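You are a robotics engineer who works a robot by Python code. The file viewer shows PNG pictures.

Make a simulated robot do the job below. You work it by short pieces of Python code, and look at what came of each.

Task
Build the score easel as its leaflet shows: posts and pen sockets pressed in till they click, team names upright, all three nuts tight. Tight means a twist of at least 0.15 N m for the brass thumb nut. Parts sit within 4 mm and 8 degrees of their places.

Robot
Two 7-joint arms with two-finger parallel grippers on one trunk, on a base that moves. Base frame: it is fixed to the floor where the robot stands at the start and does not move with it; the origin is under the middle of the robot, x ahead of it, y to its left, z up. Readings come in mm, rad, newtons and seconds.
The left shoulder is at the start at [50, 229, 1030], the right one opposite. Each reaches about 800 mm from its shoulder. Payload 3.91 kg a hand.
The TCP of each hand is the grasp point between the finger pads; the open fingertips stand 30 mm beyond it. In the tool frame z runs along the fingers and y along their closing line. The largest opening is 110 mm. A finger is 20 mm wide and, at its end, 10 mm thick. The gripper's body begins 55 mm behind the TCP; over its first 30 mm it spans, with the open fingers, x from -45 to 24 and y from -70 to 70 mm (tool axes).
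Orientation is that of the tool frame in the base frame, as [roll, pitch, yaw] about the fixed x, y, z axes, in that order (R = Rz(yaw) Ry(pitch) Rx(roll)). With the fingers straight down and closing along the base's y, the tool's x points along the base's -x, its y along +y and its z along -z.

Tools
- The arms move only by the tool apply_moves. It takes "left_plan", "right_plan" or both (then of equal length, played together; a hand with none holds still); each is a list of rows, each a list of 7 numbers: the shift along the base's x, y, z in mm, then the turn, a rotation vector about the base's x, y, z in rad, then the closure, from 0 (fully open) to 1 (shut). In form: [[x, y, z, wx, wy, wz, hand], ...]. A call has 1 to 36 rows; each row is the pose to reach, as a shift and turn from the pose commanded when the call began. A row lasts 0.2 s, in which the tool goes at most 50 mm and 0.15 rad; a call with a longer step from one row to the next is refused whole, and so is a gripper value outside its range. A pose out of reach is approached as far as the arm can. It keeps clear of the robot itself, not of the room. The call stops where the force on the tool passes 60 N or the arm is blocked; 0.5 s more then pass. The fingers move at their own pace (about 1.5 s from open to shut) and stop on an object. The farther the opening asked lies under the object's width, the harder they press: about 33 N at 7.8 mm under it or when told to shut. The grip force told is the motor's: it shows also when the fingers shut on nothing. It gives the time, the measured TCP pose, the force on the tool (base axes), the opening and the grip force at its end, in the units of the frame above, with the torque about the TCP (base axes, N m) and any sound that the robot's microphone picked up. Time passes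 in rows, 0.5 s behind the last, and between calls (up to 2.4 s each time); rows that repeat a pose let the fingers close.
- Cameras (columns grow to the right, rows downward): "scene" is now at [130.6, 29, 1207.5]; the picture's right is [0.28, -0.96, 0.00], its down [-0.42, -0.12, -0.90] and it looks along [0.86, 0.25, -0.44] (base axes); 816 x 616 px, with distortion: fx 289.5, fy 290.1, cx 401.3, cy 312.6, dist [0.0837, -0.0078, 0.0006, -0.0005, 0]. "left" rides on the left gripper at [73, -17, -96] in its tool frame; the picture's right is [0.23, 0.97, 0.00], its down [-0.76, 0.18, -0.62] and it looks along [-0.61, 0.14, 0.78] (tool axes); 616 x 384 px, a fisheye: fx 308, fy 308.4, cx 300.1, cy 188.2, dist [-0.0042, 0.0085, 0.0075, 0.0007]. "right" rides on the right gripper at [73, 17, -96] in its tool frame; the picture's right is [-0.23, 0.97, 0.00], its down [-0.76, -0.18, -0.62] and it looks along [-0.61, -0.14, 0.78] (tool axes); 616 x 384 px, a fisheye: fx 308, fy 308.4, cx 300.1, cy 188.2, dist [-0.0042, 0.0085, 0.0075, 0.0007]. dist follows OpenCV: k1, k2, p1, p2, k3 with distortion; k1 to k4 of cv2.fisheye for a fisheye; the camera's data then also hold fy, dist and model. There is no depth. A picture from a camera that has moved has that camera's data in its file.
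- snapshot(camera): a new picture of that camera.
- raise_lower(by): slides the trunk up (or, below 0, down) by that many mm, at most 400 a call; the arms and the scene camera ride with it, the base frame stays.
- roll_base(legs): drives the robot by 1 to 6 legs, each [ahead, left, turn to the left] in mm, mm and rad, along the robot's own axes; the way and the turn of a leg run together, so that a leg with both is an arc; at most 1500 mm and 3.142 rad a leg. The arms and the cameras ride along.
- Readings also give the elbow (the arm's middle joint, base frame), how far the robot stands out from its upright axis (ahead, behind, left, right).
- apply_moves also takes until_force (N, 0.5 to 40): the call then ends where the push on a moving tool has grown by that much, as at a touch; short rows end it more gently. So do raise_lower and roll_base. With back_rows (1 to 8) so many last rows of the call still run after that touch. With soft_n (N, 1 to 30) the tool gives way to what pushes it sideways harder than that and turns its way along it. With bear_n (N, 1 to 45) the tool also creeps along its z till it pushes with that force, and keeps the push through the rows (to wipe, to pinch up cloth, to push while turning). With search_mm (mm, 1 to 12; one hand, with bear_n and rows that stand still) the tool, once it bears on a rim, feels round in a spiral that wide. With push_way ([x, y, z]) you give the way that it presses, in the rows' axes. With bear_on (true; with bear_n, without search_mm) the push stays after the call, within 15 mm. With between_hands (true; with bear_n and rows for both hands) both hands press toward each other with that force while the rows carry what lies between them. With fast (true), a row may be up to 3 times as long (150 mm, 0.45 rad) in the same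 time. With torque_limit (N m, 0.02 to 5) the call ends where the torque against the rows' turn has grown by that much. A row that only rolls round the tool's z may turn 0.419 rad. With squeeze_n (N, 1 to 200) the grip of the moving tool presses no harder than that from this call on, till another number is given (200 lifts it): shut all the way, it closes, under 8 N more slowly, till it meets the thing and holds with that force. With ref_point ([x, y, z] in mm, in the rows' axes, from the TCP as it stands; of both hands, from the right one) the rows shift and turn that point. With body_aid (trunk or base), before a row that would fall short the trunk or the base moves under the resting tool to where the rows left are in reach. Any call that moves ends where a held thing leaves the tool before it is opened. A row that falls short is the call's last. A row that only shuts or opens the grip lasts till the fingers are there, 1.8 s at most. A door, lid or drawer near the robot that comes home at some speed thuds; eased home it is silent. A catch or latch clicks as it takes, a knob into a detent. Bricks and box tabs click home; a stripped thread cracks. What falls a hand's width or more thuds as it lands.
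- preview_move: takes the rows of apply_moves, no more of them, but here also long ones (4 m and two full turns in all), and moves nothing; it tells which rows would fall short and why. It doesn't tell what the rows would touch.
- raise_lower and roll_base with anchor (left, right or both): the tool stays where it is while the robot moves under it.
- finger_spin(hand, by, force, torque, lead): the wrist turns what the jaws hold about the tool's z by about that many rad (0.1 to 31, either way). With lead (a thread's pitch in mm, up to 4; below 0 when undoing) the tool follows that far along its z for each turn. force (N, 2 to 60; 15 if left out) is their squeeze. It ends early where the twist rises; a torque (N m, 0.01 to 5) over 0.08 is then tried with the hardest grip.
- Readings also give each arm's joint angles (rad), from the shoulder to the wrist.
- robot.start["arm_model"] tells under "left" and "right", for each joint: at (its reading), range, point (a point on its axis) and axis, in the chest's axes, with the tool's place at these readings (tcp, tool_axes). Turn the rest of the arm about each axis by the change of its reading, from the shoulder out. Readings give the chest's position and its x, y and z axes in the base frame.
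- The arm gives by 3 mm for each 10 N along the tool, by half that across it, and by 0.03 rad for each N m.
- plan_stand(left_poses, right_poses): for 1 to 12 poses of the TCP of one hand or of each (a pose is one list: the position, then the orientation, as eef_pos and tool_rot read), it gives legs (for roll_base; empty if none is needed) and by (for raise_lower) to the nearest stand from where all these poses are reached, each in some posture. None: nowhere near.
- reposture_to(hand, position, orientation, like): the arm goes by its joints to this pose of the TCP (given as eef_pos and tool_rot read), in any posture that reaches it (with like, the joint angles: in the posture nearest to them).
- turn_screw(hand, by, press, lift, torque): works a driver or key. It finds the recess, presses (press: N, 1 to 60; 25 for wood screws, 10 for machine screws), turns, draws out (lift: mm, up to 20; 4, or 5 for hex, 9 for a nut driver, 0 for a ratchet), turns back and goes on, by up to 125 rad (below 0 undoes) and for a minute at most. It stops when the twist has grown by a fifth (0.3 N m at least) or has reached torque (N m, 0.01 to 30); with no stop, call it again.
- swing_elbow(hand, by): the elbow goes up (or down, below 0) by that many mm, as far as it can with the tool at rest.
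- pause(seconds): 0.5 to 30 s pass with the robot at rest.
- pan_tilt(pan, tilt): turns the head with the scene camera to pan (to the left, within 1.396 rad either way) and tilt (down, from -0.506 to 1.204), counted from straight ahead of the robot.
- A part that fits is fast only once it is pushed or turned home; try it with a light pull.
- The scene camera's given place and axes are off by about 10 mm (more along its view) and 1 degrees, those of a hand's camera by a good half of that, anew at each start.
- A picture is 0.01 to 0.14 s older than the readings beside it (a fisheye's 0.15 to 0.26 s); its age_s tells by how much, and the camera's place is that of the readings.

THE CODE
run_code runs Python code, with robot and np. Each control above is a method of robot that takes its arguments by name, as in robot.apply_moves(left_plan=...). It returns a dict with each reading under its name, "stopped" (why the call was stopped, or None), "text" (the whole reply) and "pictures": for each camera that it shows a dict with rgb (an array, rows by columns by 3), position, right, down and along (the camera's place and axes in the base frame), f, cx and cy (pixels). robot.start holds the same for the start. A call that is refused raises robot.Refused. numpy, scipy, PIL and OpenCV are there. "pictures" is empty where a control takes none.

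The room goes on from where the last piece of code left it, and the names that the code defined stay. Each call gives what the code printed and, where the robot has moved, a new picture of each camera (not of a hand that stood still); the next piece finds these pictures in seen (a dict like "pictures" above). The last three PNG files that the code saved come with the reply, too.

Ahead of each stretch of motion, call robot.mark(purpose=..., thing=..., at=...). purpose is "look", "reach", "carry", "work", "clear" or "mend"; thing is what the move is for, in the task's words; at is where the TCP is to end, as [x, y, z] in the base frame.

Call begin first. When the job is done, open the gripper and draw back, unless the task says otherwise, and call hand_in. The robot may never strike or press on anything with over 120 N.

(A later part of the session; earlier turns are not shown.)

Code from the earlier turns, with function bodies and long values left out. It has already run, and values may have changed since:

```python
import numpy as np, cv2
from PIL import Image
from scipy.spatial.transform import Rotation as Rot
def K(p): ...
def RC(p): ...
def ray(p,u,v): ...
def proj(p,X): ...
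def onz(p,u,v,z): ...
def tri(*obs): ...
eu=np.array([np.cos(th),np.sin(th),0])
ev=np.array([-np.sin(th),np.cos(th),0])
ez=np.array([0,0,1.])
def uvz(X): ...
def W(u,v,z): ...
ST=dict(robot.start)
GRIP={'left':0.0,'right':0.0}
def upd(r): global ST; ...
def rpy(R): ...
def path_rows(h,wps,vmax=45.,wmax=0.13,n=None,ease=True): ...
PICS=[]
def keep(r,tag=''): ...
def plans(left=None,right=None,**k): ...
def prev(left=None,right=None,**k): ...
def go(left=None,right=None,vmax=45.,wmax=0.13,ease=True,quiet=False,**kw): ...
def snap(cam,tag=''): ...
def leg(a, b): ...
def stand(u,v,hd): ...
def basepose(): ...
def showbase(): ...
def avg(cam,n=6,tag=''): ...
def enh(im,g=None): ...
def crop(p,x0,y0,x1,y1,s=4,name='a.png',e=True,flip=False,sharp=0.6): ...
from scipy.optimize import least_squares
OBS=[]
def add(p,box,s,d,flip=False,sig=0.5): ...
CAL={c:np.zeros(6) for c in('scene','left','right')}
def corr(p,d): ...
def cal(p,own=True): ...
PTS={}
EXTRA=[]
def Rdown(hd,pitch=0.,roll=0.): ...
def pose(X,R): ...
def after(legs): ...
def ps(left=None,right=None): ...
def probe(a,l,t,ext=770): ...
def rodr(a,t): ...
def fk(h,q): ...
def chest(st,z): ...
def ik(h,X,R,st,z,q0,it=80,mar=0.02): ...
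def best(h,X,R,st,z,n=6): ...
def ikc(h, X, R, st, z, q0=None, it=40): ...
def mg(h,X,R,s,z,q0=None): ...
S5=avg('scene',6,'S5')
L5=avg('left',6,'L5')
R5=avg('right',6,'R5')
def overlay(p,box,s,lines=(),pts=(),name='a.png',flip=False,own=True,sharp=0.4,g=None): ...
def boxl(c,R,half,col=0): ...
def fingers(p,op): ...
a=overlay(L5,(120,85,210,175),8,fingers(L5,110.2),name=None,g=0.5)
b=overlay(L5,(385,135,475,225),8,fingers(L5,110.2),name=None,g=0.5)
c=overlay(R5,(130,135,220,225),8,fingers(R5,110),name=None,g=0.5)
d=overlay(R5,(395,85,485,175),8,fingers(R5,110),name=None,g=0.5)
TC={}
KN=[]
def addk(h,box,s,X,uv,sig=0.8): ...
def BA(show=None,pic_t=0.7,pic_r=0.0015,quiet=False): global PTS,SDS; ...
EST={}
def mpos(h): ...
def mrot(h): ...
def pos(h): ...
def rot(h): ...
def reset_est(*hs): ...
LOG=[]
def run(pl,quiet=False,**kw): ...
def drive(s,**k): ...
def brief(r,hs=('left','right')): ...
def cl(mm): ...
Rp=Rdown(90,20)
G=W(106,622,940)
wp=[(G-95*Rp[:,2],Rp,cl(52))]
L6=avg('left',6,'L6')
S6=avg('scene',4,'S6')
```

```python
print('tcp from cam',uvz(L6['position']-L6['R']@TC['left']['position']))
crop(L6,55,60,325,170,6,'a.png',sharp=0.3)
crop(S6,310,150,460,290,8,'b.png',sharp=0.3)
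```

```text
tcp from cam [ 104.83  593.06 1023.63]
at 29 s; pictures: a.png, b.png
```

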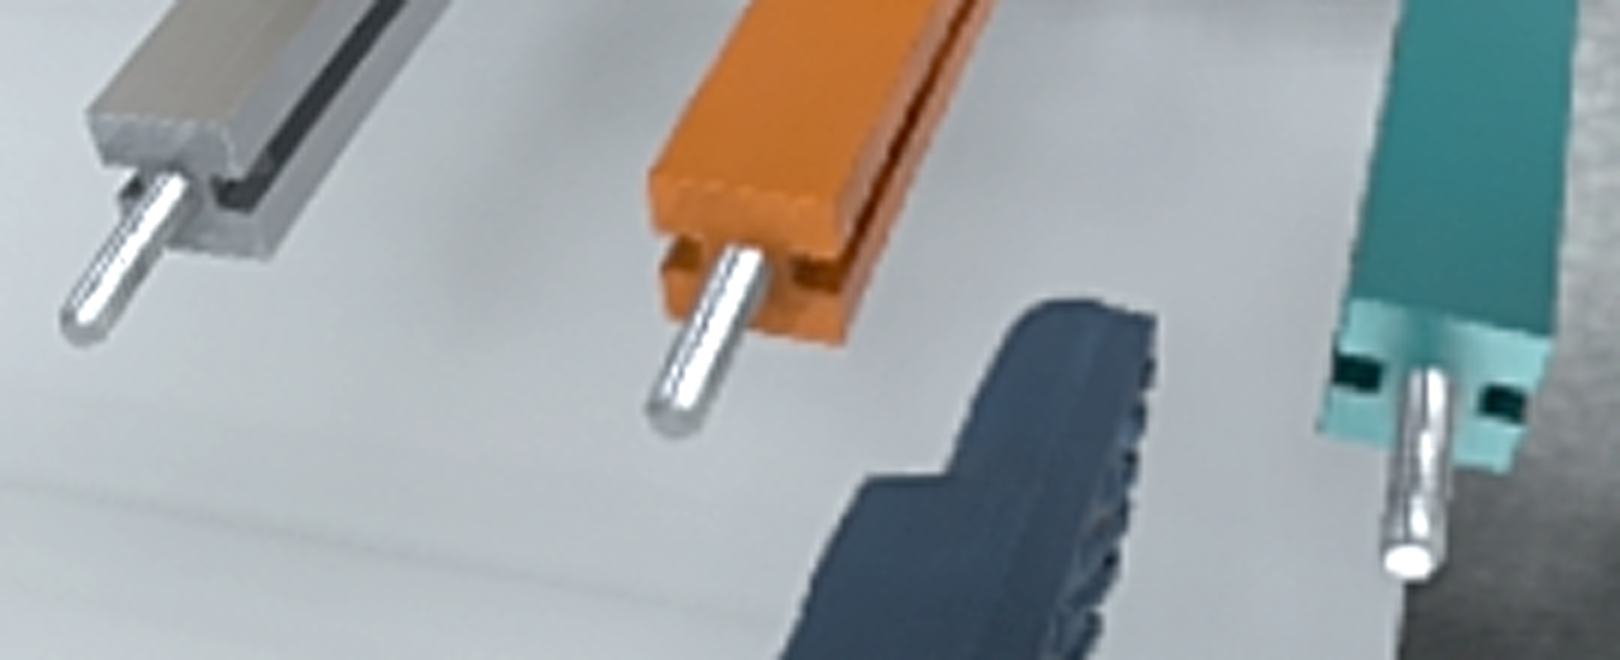

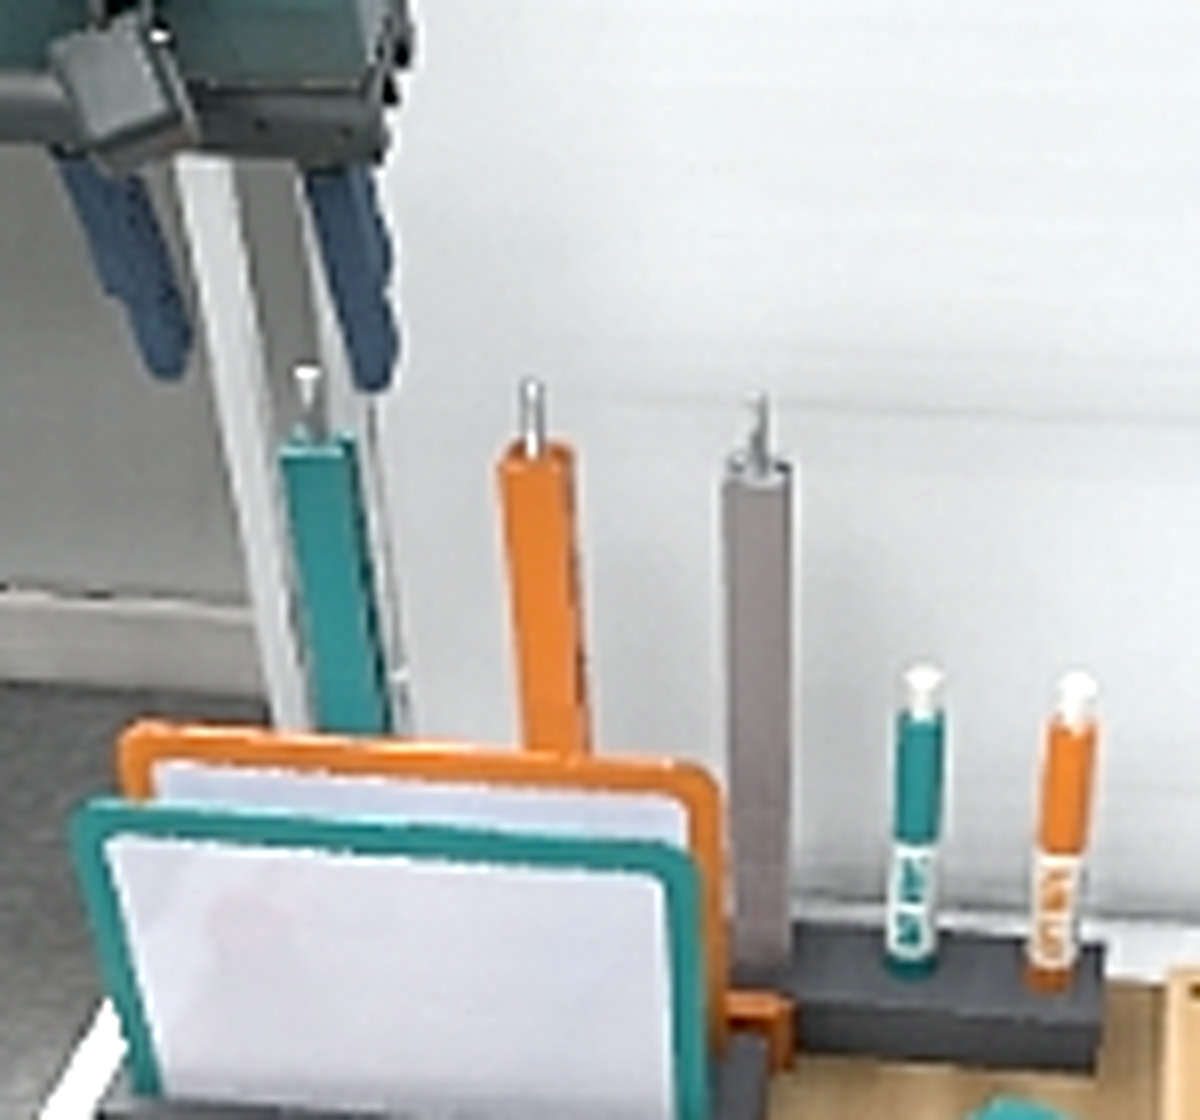

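```python
add(L6,(55,60,0,0),6,dict(tStud=(1410,561),oStud=(673,416),gStud=(84,326),tF=(1455,316),oF=(745,186),gF=(155,114)))
add(S6,(310,150,0,0),8,dict(tStud=(307,373),oStud=(530,384),gStud=(760,397),tF=(313,455),oF=(531,469),gF=(755,486),tPen=(923,674),oPen=(1077,684)))
add(L6,(0,0,0,0),1,dict(tPen=(76,33.5),oPen=(36,34)),sig=0.8)
BA(show=['tStud','oStud','gStud','tF','oF','gF','tPen','oPen','hL','hM','hR'],quiet=True)
c=cal(L6)
def cp(box,s,X,Y,flip=False):
    if flip: return box[2]-(X+.5)/s-.5, box[3]-(Y+.5)/s-.5
    return box[0]+(X+.5)/s-.5, box[1]+(Y+.5)/s-.5
zt=np.mean([PTS[n][2] for n in('tF','oF','gF')]); print(zt)
for n,L in dict(teal=[(1352,297),(1556,337),(1510,473),(1317,433),(1383,362),(1376,395),(1479,384),(1471,417)],orange=[(648,173),(843,200),(845,345),(667,312)],gray=[(86,108),(224,120),(272,259)]).items():
    print(n,[uvz(onz(c,*cp((55,60),6,*q),zt))[:2].round(1).tolist() for q in L])
```

```text
scene [-4.59  3.65  3.08] [-0.37 -0.39  0.76] sd [1.08 1.45 1.03] [0.1  0.09 0.09]
left [-1.24  0.68  4.35] [-0.13  0.06 -0.27] sd [0.54 0.49 0.59] [0.16 0.16 0.11]
right [1.09 1.72 4.5 ] [-0.69 -0.25  0.7 ] sd [0.46 0.57 0.58] [0.21 0.14 0.12]
left L5 rms 0.14 dd [0.5  0.56 0.15] [-0.06  0.06  0.01] []
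left L6 rms 0.30 dd [ 0.02 -0.91 -1.08] [ 0.07 -0.05 -0.01] []
scene S6 rms 0.25 dd [0.22 0.15 0.17] [-0.04  0.05  0.02] []
gF [246.45 615.87 960.33] sd [1.43 1.21 1.47]
gStud [245.48 624.97 982.75] sd [0.89 0.99 1.04]
hL [326.03 143.37 790.14] sd [0.8  0.9  1.21]
hM [533.7  144.   790.22] sd [0.94 0.94 1.26]
hR [741.56 144.89 789.91] sd [0.99 1.   1.38]
oF [175.95 615.03 961.59] sd [1.18 1.56 1.81]
oPen [349.99 627.61 893.64] sd [0.94 1.26 1.24]
oStud [176.12 623.72 983.66] sd [0.76 1.08 1.09]
tF [106.92 614.74 962.35] sd [0.74 2.39 2.45]
tPen [299.71 626.44 894.85] sd [0.94 1.21 1.22]
tStud [106.88 625.89 983.21] sd [0.74 1.48 1.35]
961.4229508361799
teal [[116.7, 615.9], [97.0, 615.5], [96.7, 635.9], [116.9, 635.7], [112.3, 623.7], [112.1, 628.5], [102.6, 624.0], [102.4, 628.8]]
orange [[186.2, 615.3], [166.0, 615.1], [166.6, 635.3], [186.4, 634.6]]
gray [[255.2, 614.9], [236.1, 614.8], [236.0, 635.1]]
at 29 s; pictures: none, as the robot has not moved
```

```python
G=W(106.8,625.7,937)
r=go(left=[(G,Rp)],vmax=35)
L7=avg('left',3,'L7'); print('tcp from cam',uvz(L7['position']-L7['R']@TC['left']['position']))
```

```text
t 30.6 stopped: None
  left uvz [108.15 626.44 942.2 ] z [0.005, 0.346, -0.938] y [-1.0, 0.0, -0.005] Fuvz [-0.46 -0.23 -0.7 ] T [0.03 0.01 0.03] open 51.8 gf 0.0 
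    q [1.552, 0.668, -1.562, 0.248, 1.566, -1.201, 0.03] elbow [ 118.  258. 1127.] chest 1128.3
  >> left joints allow a turn about the tool's z of: [2.967, -2.967]
tcp from cam [109.21 626.28 941.33]
at 31 s; pictures: scene, left
```

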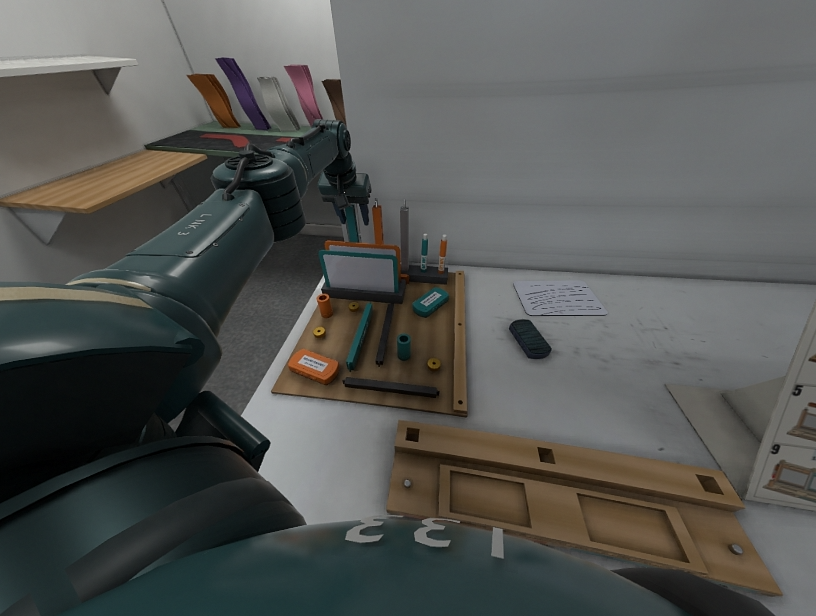

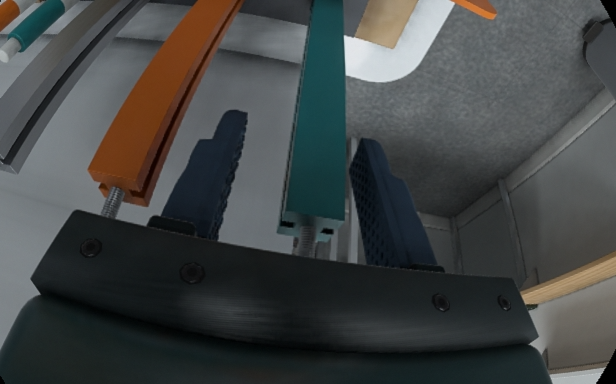

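```python
Bm=np.array([eu,ev,ez]).T
def postl(x,y,ztop,R=None,L=171,col=0):
    R=Bm if R is None else R
    return boxl(np.array(W(x,y,ztop))-R[:,2]*L/2,R,[10,10,L/2],col)
overlay(L7,(80,0,440,270),4,postl(106.8,625.7,961.4)+postl(176.2,625.1,961.4),name='a.png')
```

```text
at 31 s; pictures: a.png
```

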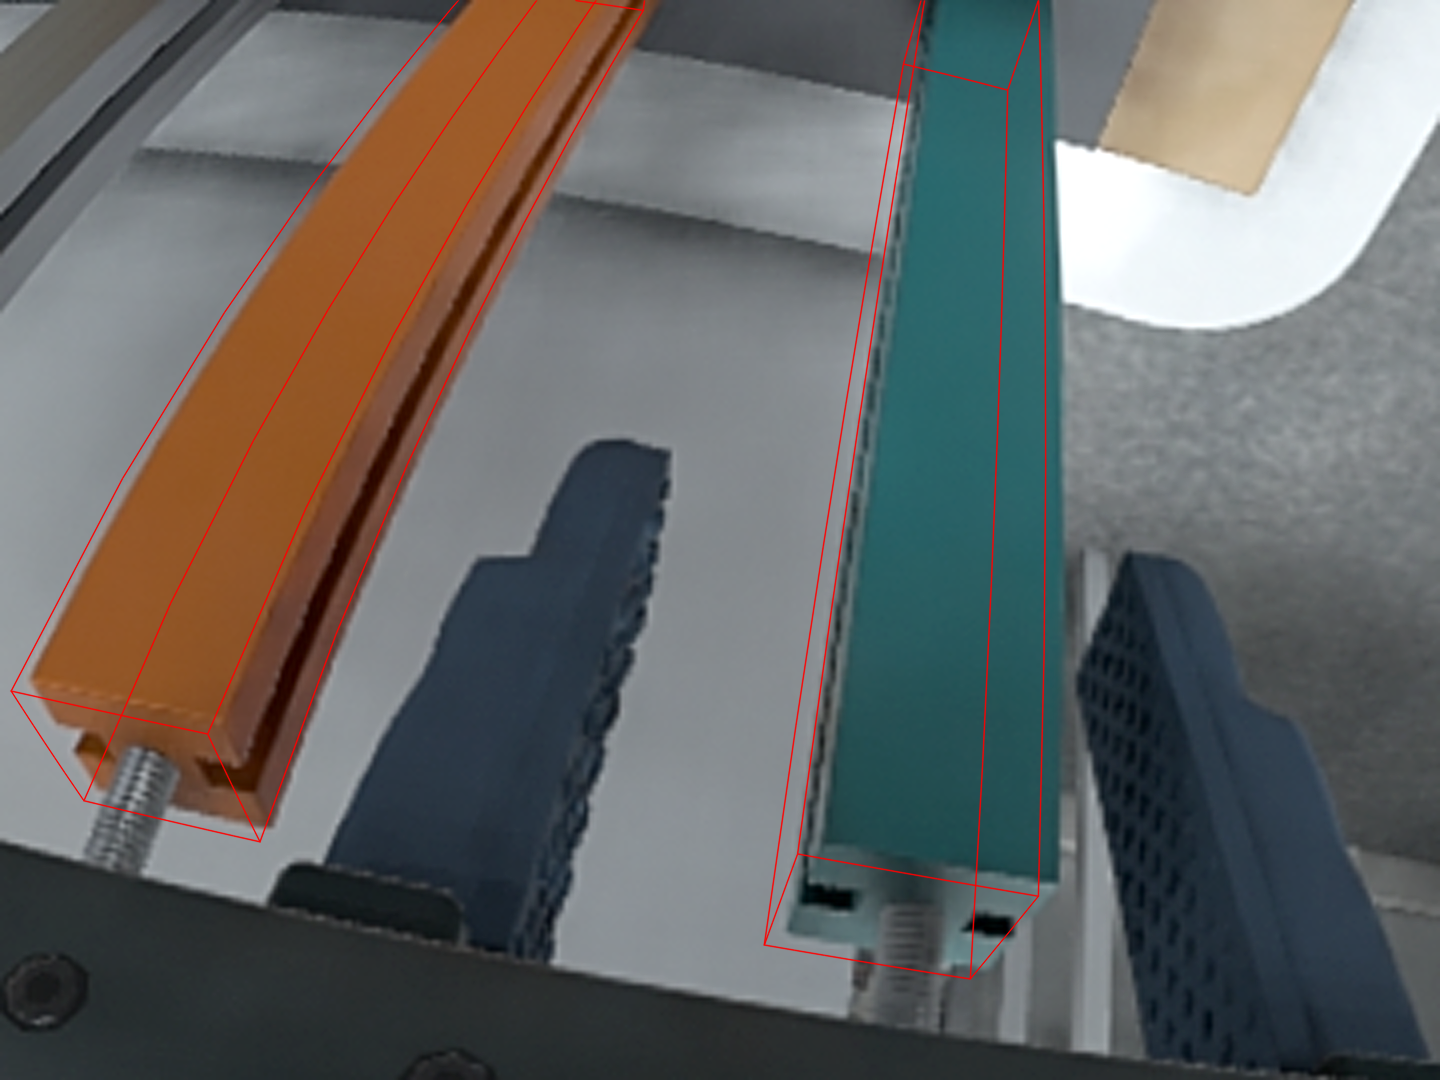

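```python
def tcam(h): return corr(TC[h],CAL[h])
def tool_of(p):
    # tool pose implied by the picture's (nominal) camera pose
    h=p['cam']; Rn=RC(p)@np.linalg.inv(RC(TC[h])); U,_,Vt=np.linalg.svd(Rn); R=U@Vt
    return p['position']-R@TC[h]['position'],R
def pnp_t(cam,Rm,pairs,x0):
    s=least_squares(lambda x:np.concatenate([proj(cam,x+Rm@np.array(m,float))-uv for m,uv in pairs]),x0); return s.x,s.fun
bx=(80,0); t,R=tool_of(L7)
pairs=[((10,-10,0),cp(bx,4,825,843)),((-10,-10,0),cp(bx,4,1059,884)),((10,10,0),cp(bx,4,787,931)),((79.3,-10.6,0),cp(bx,4,30,680)),((59.3,-10.6,0),cp(bx,4,222,722)),((59.3,9.4,0),cp(bx,4,272,826))]
x,e=pnp_t(tcam('left'),R.T@Bm,pairs,[0,0,-20]); print('post top in tool',x,e, 'offset uvz',Bm.T@R@x)
print(robot.snapshot(camera='left')['pictures']['left']['position'],L7['position'])
```

```text
post top in tool [ -4.9    3.77 -18.47] [-0.95 -0.61  0.68 -0.21 -0.75  0.76 -0.99 -0.57  1.03 -0.38  1.01  1.27] offset uvz [-3.84 -1.82 19.01]
[ 761.4  324.4 1006.4] [ 761.4  324.4 1006.4]
at 31 s; pictures: none, as the robot has not moved
```

```python
def rel(h,steps,**kw):
    """steps: list of (duvz, drot_uvz or None, grip or None), cumulative from the call's start"""
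    rows=[]; g=GRIP[h]
    for s in steps:
        s=list(s)+[None]*(3-len(s)); g=g if s[2] is None else s[2]
        rows.append([float(x) for x in np.r_[Bm@np.array(s[0],float),Bm@np.array(s[1] if s[1] is not None else [0,0,0],float),g]])
    return run({h+'_plan':rows},**kw)
d=(-3.4,-1.5,-4)
r=rel('left',[(d,),(d,None,1.0)])
L8=avg('left',3,'L8')
t,R=tool_of(L8); print(uvz(t))
overlay(L8,(200,0,400,270),4,postl(106.8,625.7,961.4),name='a.png')
```

```text
t 31.7 stopped: None
  left uvz [105.56 623.36 938.  ] z [0.0, 0.349, -0.937] y [-1.0, -0.001, -0.001] Fuvz [-0.98 -0.57 -0.1 ] T [-0.01  0.12  0.04] open 19.8 gf 33.1 
    q [1.545, 0.714, -1.569, 0.333, 1.553, -1.194, 0.075] elbow [ 104.  258. 1124.] chest 1128.3
  >> left joints allow a turn about the tool's z of: [2.967, -2.967]
[107.44 625.37 938.8 ]
at 32 s; pictures: scene, left, a.png
```

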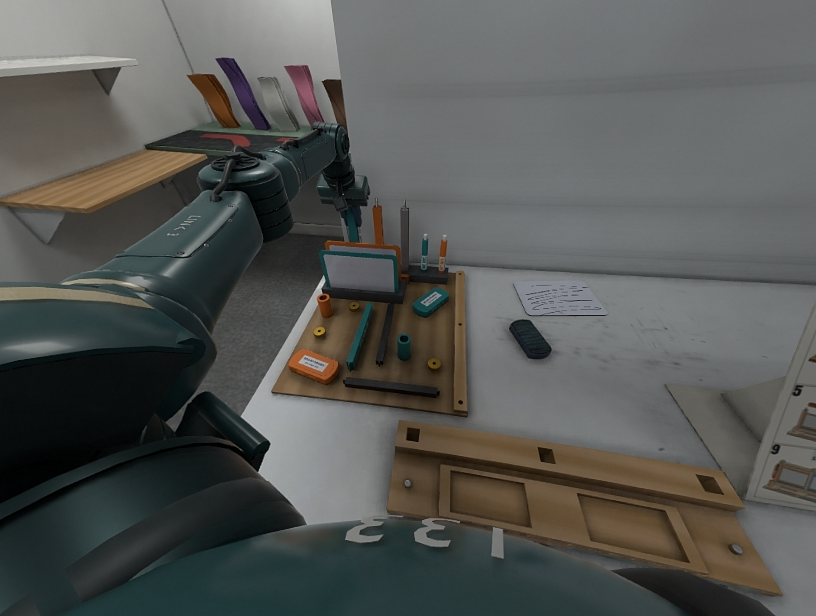

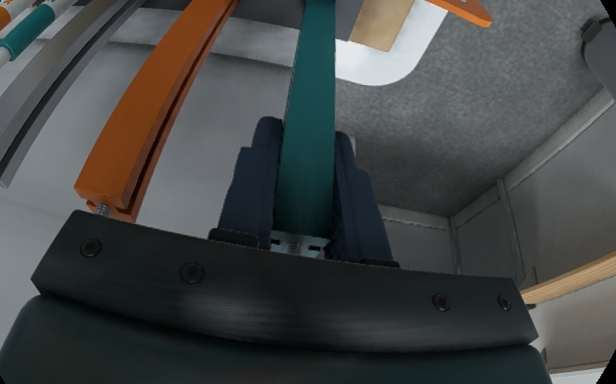

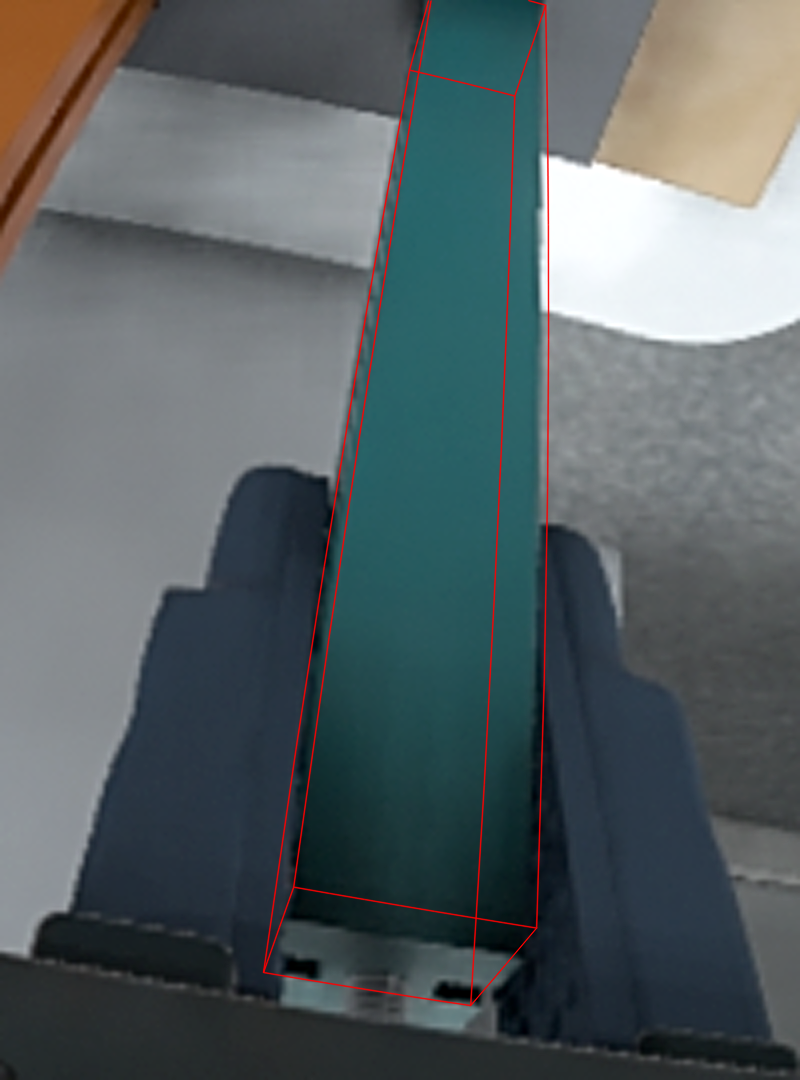

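```python
robot.mark(purpose="carry", thing="teal post", at=list(W(741.5,145,950)))
Rg=rot('left'); p0=pos('left'); u0=uvz(p0)
wp=[(p0+[0,0,45],),(W(u0[0],u0[1]-32,1115),),(W(200,470,1115),),(W(592,243,1025),)]
prev(left=wp)
```

```text
every row is in reach
at 32 s; pictures: scene
```

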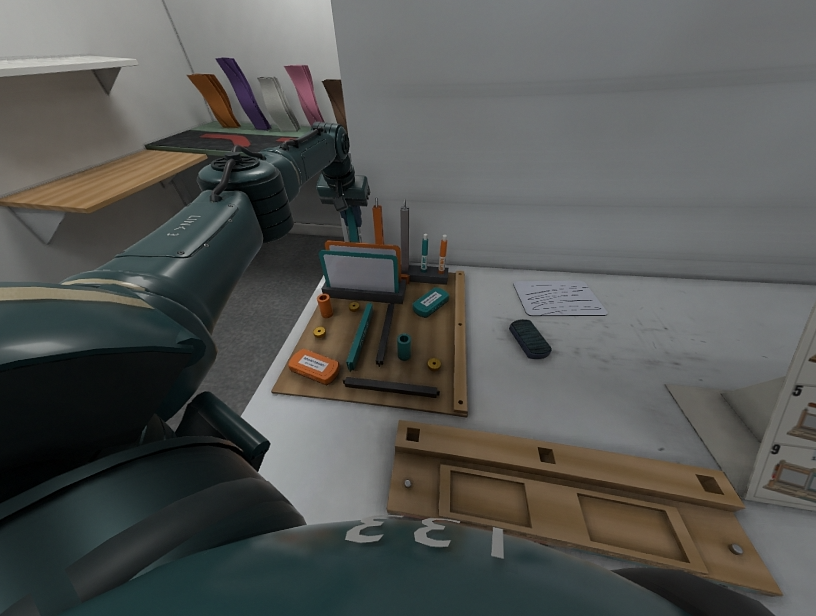

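```python
r=go(left=[(p0+[0,0,45],)],vmax=14)
L9=avg('left',3,'L9')
```

```text
t 33.0 stopped: None
  left uvz [104.29 622.3  984.5 ] z [0.003, 0.349, -0.937] y [-1.0, -0.002, -0.004] Fuvz [ 0.3  -0.75 -2.1 ] T [-0.02 -0.01  0.01] open 19.8 gf 32.9 
    q [1.634, 0.73, -1.56, 0.361, 1.513, -1.278, 0.084] elbow [ 100.  254. 1145.] chest 1128.3
  >> left joints allow a turn about the tool's z of: [2.967, -2.793]
at 33 s; pictures: scene, left
```

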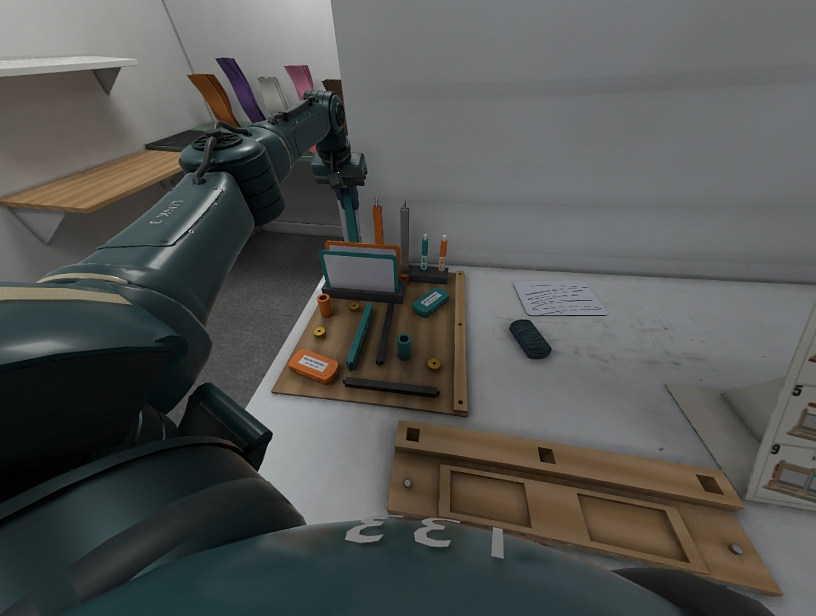

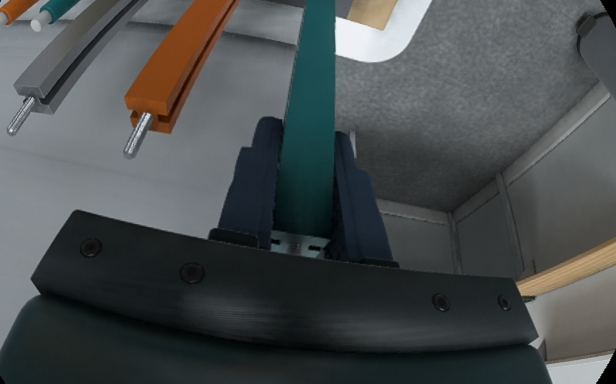

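```python
r=go(left=wp[1:])
S7=avg('scene',3,'S7')
r=drive((500,-290,64)); brief(r,['left'])
r=upd(robot.pan_tilt(pan=0.1,tilt=0.7))
S8=avg('scene',6,'S8'); L10=avg('left',4,'L10'); R6=avg('right',4,'R6')
```

```text
t 37.1 stopped: None
  left uvz [ 592.37  242.69 1026.2 ] z [0.003, 0.349, -0.937] y [-1.0, -0.002, -0.004] Fuvz [ 0.55  0.25 -1.2 ] T [ 0.03 -0.01 -0.01] open 19.8 gf 32.8 
    q [1.84, 0.068, -1.674, 1.436, 1.501, -1.602, 1.801] elbow [ 297.  224. 1212.] chest 1131.1
  >> left joints allow a turn about the tool's z of: [4.712, -1.222]
t 39.4 stopped: None
base (914.1, -558.7, 0.854) uv [ 500.94 -288.89] hd 63.930595704172305 chest [913.9, -559.4, 1131.1] out [523.0, 295.0, 295.0, 584.0]
t 39.4 stopped: None
  left uvz [ 745.    141.75 1025.3 ] z [0.005, 0.347, -0.938] y [-1.0, 0.006, -0.003] Fuvz [-0.48 -0.13 -1.2 ] T [-0.04  0.01  0.02] open 19.8 gf 32.8 
    q [1.84, 0.07, -1.674, 1.436, 1.501, -1.602, 1.799] elbow [ 447.  125. 1212.] chest 1131.1
at 41 s; pictures: scene, right, left
```

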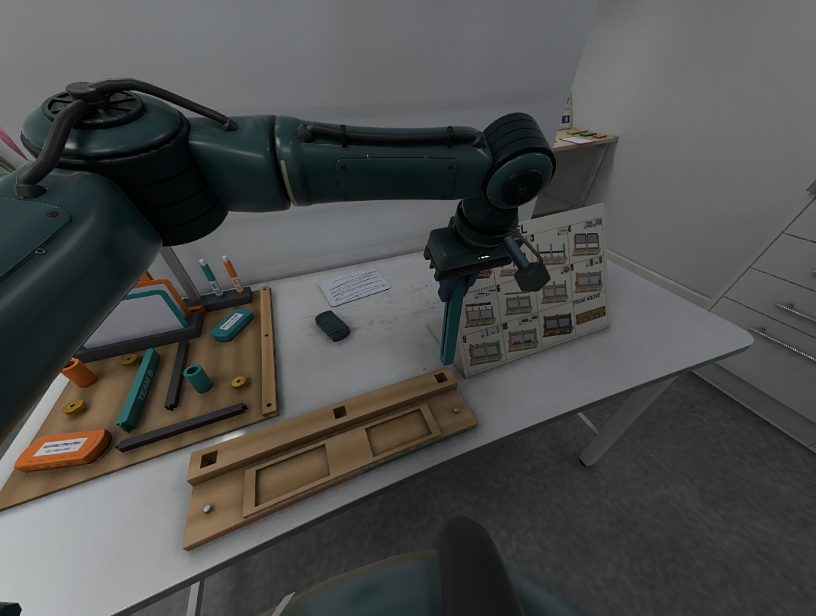

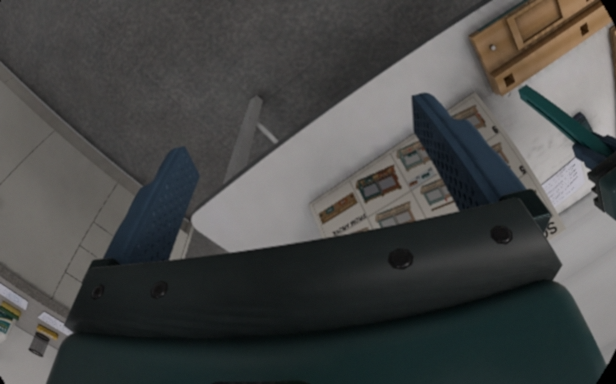

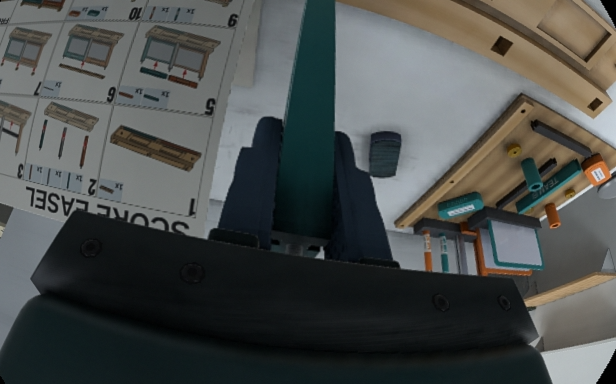

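```python
a=overlay(S8,(410,270,490,400),8,name=None); b=overlay(R6,(480,40,590,170),8,name=None)
Image.fromarray(np.hstack([a,b])).save('a.png')
crop(L10,0,0,270,235,5,'b.png',flip=True)
Image.fromarray(enh(S7['rgb'])).save('c.png')
```

```text
at 41 s; pictures: a.png, b.png, c.png
```

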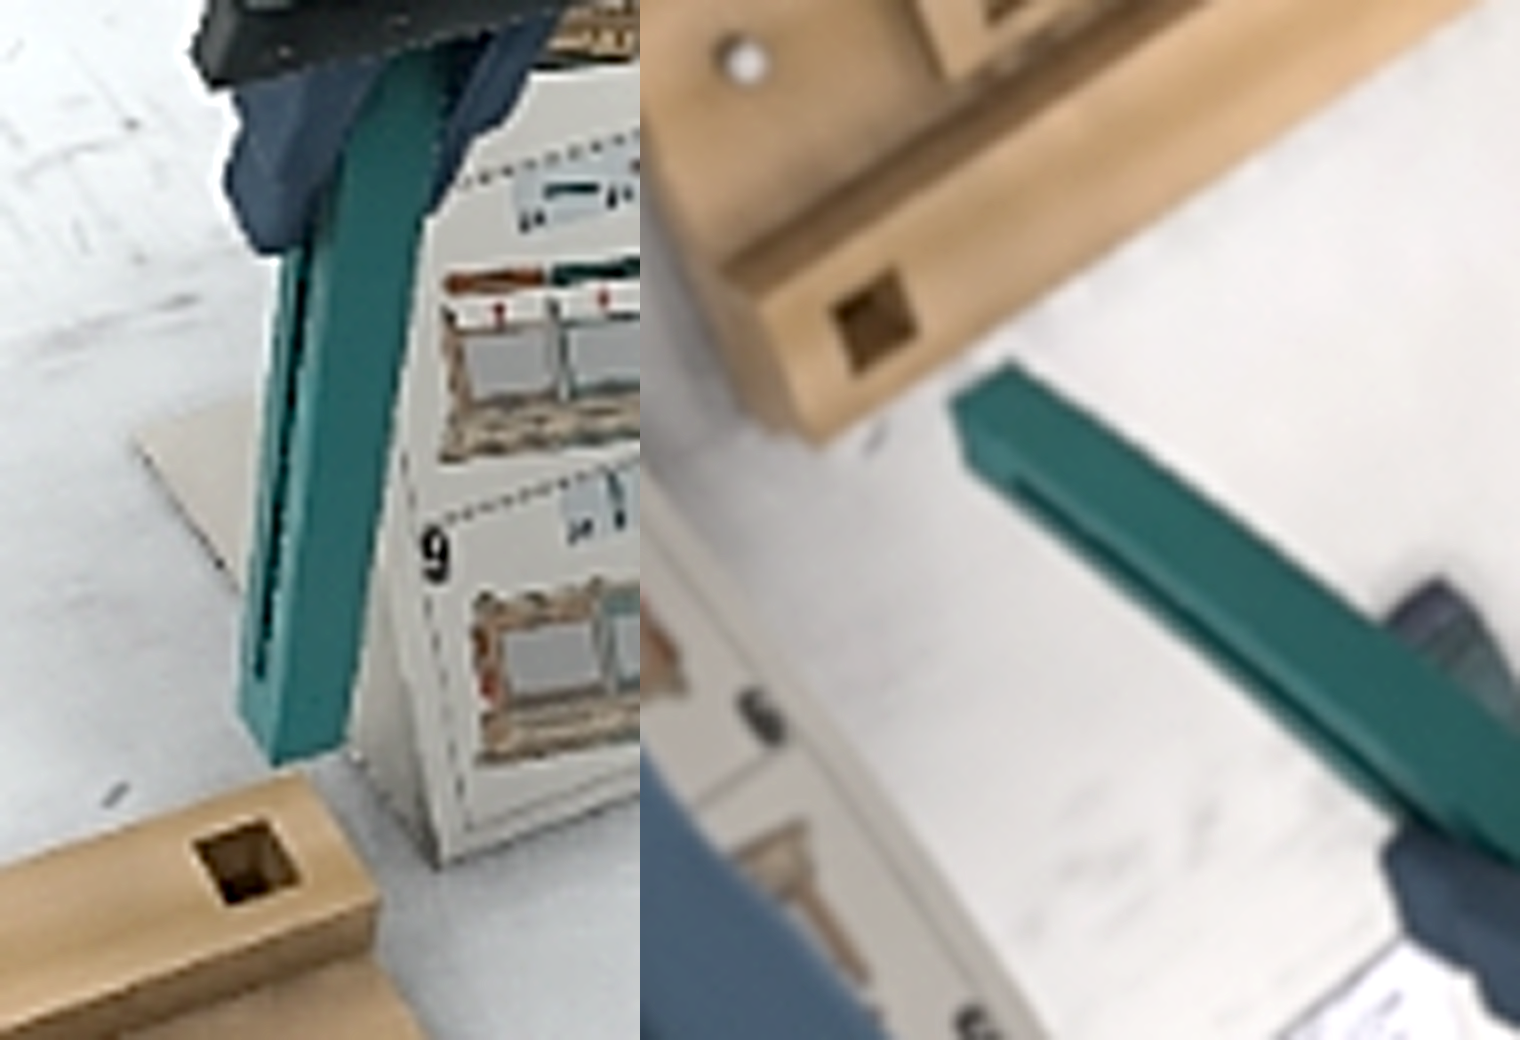

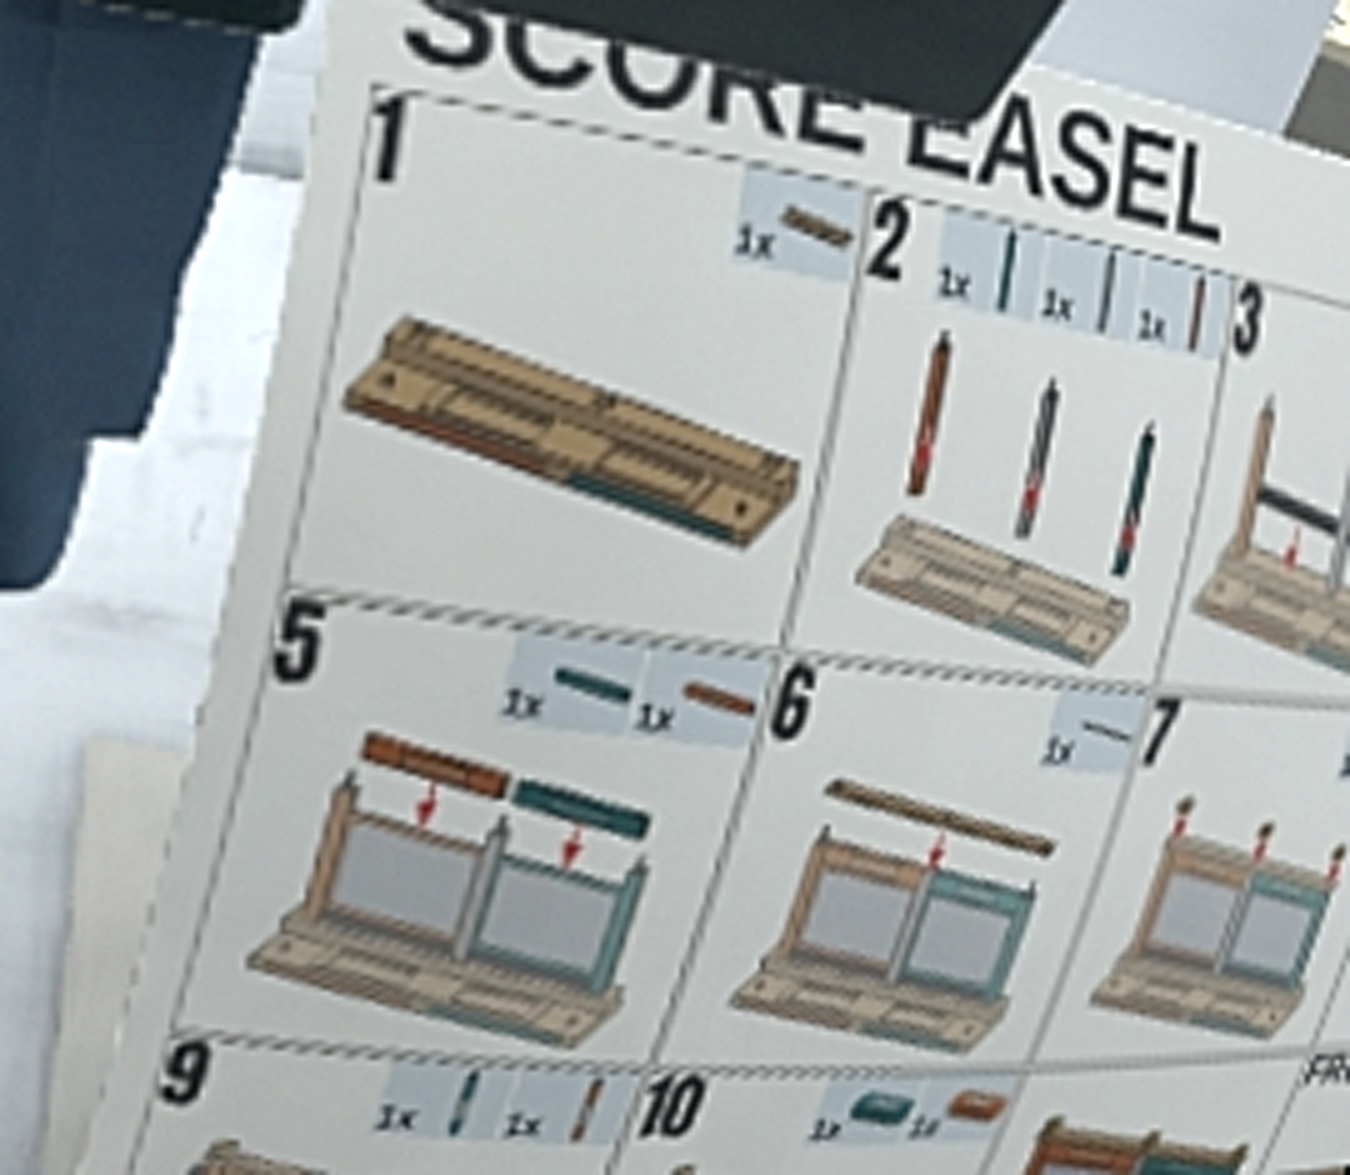

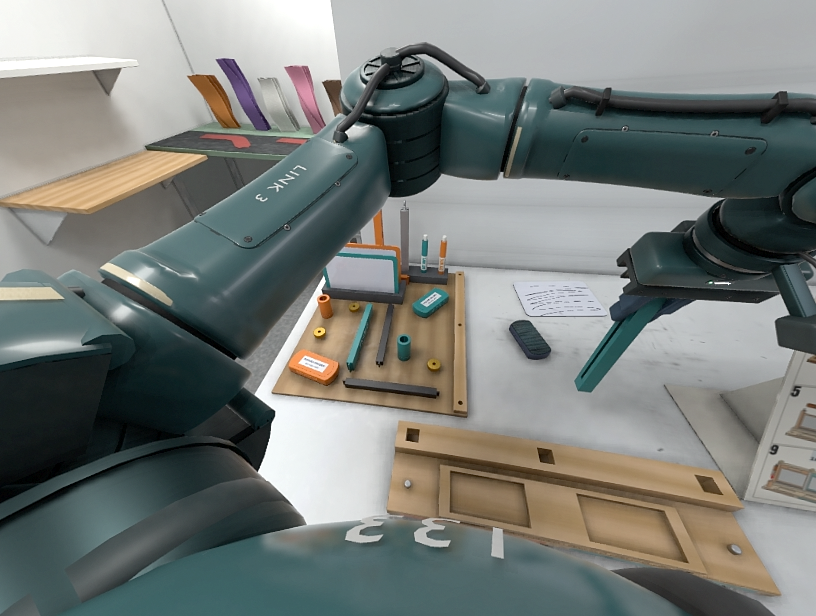

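```python
add(S8,(410,270,0,0),8,dict(hR=(247,862),hRFL=(225,909),hRFR=(303,884),hRBR=(268,817),hRBL=(191,840),p1FL=(276,768),p1FR=(346,748),p1BL=(237,714),rBR=(302,770),rFR=(380,905)),sig=0.35)
add(R6,(480,40,0,0),8,dict(hR=(236,322),hRFR=(192,311),hRFL=(256,265),hRBL=(280,333),hRBR=(217,381),p1FR=(308,402),p1FL=(371,358),p1BR=(327,466),pegR=(108,62),rFR=(118,297),rBR=(178,447)),sig=0.35)
add(S5,(380,405,0,0),4,dict(hRBL=(1257,279),hRBR=(1330,287),hRFR=(1375,361),hRFL=(1300,350)))
def blob(p,X,rad=5,dark=True):
    uv=proj(cal(p),X); g=p['rgb'].astype(float).mean(2)
    for _ in range(3):
        x0,y0=int(round(uv[0])),int(round(uv[1])); w=g[y0-rad:y0+rad+1,x0-rad:x0+rad+1]; bg=np.median(np.r_[w[0],w[-1],w[:,0],w[:,-1]])
        m=(bg-w) if dark else (w-bg); m=np.clip(m/ max(m.max(),1e-6),0,1); m=np.clip((m-0.15)/0.35,0,1)
        yy,xx=np.mgrid[-rad:rad+1,-rad:rad+1]; uv=np.array([x0+(m*xx).sum()/m.sum(),y0+(m*yy).sum()/m.sum()])
    return uv
def addb(p,name,rad,dark=True,sig=0.5):
    uv=blob(p,PTS[name],rad,dark); print(name,uv-proj(cal(p),PTS[name]),end='; '); OBS.append((p,name,uv[0],uv[1],sig))
addb(S8,'hM',11); addb(S8,'hL',14); addb(S8,'barN',3); addb(R6,'hM',8); print()
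BA(show=['hL','hM','hR','hRFL','hRFR','hRBL','hRBR','p1FL','p1FR'],quiet=True,pic_t=1.0)
def fitpose(obs,x0,R0,pri_r=0.02):
    def f(x):
        R=Rot.from_rotvec(x[3:]).as_matrix()@R0
        return np.r_[np.concatenate([(proj(c,x[:3]+R@np.array(m,float))-uv)/0.3 for c,m,uv in obs]),x[3:]/pri_r]
    s=least_squares(f,np.r_[x0,0,0,0]); return s.x[:3],Rot.from_rotvec(s.x[3:]).as_matrix()@R0,s.fun*0.3
c1,c2=cal(S8),cal(R6); b1,b2=(410,270),(480,40)
X,R,e=fitpose([(c1,(-10,-10,0),cp(b1,8,276,768)),(c1,(10,-10,0),cp(b1,8,346,748)),(c1,(-10,10,0),cp(b1,8,237,714)),(c2,(10,-10,0),cp(b2,8,308,402)),(c2,(-10,-10,0),cp(b2,8,371,358)),(c2,(10,10,0),cp(b2,8,327,466))],W(741,145,845),Bm,0.005)
print('bottom',uvz(X),e, 'rel tcp',uvz(X)-uvz(pos('left')),uvz(tool_of(L10)[0]))
```

```text
hM [2.64 6.07]; hL [2.54 7.84]; barN [-0.22  0.06]; hM [-2.89 -0.35]; 
scene [-4.19  3.26  2.82] [-0.43 -0.41  0.84] sd [1.24 1.54 1.17] [0.11 0.1  0.09]
left [-1.36  0.8   4.48] [-0.07  0.1  -0.25] sd [0.55 0.51 0.6 ] [0.17 0.17 0.11]
right [0.61 1.97 4.49] [-0.59 -0.09  0.76] sd [0.44 0.52 0.58] [0.19 0.13 0.11]
scene S6 rms 0.23 dd [0.22 0.33 0.32] [-0.04  0.02  0.01] []
scene S8 rms 1.78 dd [ 0.04 -0.86 -0.86] [-0.01  0.05  0.21] [('hM', array([-2.1, -5.2])), ('hL', array([-1.5, -6.3]))]
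right R6 rms 0.21 dd [ 0.52  0.33 -0.74] [-0.    0.08  0.04] []
hL [326.13 142.89 789.21] sd [0.88 0.99 1.31]
hM [533.99 143.57 789.19] sd [1.01 0.99 1.33]
hR [741.83 145.04 789.1 ] sd [0.96 1.05 1.41]
hRBL [731.3  155.64 788.31] sd [1.07 1.1  1.56]
hRBR [752.51 156.3  789.11] sd [1.07 1.1  1.56]
hRFL [731.52 134.13 789.14] sd [1.09 1.1  1.52]
hRFR [752.22 134.35 789.66] sd [1.08 1.08 1.54]
p1FL [738.34 131.45 844.08] sd [0.99 1.26 1.62]
p1FR [756.75 131.3  844.15] sd [0.99 1.27 1.64]
bottom [747.35 140.75 844.03] [-0.27  0.52  0.38 -0.01 -0.18 -0.34 -0.45 -0.24  0.35 -0.55  0.09  0.98 -0.12  0.06  0.01] rel tcp [   1.61   -1.3  -180.37] [ 745.98  141.27 1024.98]
at 41 s; pictures: none, as the robot has not moved
```

```python
OBS[:]=[o for o in OBS if not((o[0] is S8 and o[1] in('hM','hL')) or (o[0] is R6 and o[1]=='hM'))]
BA(show=['hL','hM','hR'],quiet=True,pic_t=1.0)
c1,c2=cal(S8),cal(R6)
X,R,e=fitpose([(c1,(-10,-10,0),cp(b1,8,276,768)),(c1,(10,-10,0),cp(b1,8,346,748)),(c1,(-10,10,0),cp(b1,8,237,714)),(c2,(10,-10,0),cp(b2,8,308,402)),(c2,(-10,-10,0),cp(b2,8,371,358)),(c2,(10,10,0),cp(b2,8,327,466))],W(741,145,845),Bm,0.005)
print(uvz(X),uvz(PTS['hR']))
def move_pt(h,Xnow,Xto,drot=(0,0,0),**kw):
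    """move so that the held point Xnow goes to Xto, turning by drot (uvz axes)"""
    dR=Rot.from_rotvec(Bm@np.array(drot,float)).as_matrix(); p=pos(h)
    return go(**{h:[(np.array(Xto)+dR@(p-np.array(Xnow)),dR@rot(h))]},**kw)
r=move_pt('left',X,PTS['hR']+[0,0,7],(0.003,0.004,0.010),vmax=20)
S9=avg('scene',6,'S9'); R7=avg('right',6,'R7'); L11=avg('left',3,'L11')
a=overlay(S9,(420,340,470,400),14,name=None,sharp=0.2); b=overlay(R7,(490,55,545,115),14,name=None,sharp=0.2)
Image.fromarray(np.hstack([a,b])).save('a.png')
```

```text
scene [-4.28  3.44  3.02] [-0.42 -0.39  0.76] sd [1.23 1.53 1.16] [0.11 0.1  0.09]
left [-1.23  0.82  4.48] [-0.06  0.06 -0.27] sd [0.55 0.51 0.6 ] [0.17 0.17 0.11]
right [0.65 1.92 4.49] [-0.61 -0.1   0.75] sd [0.44 0.53 0.58] [0.19 0.13 0.12]
scene S6 rms 0.23 dd [0.3 0.3 0.3] [-0.04  0.03  0.02] []
scene S8 rms 0.26 dd [ 0.31 -0.04 -0.08] [-0.01  0.02 -0.02] []
right R6 rms 0.22 dd [ 0.62  0.25 -0.59] [-0.01  0.07  0.02] []
hL [326.05 143.12 789.97] sd [0.88 0.97 1.3 ]
hM [533.77 143.74 790.01] sd [1.   1.   1.34]
hR [742.1  144.87 789.25] sd [0.97 1.04 1.42]
[747.65 140.47 843.97] [742.1  144.87 789.25]
t 41.6 stopped: None
  left uvz [741.54 144.24 978.6 ] z [0.004, 0.348, -0.938] y [-1.0, -0.001, -0.004] Fuvz [-0.22  0.04 -1.6 ] T [ 0.01 -0.02  0.01] open 19.8 gf 33.1 
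    q [1.761, 0.086, -1.723, 1.477, 1.428, -1.546, 1.847] elbow [ 446.  132. 1187.] chest 1131.0
  >> left joints allow a turn about the tool's z of: [4.712, -1.396]
at 42 s; pictures: scene, left, a.png
```

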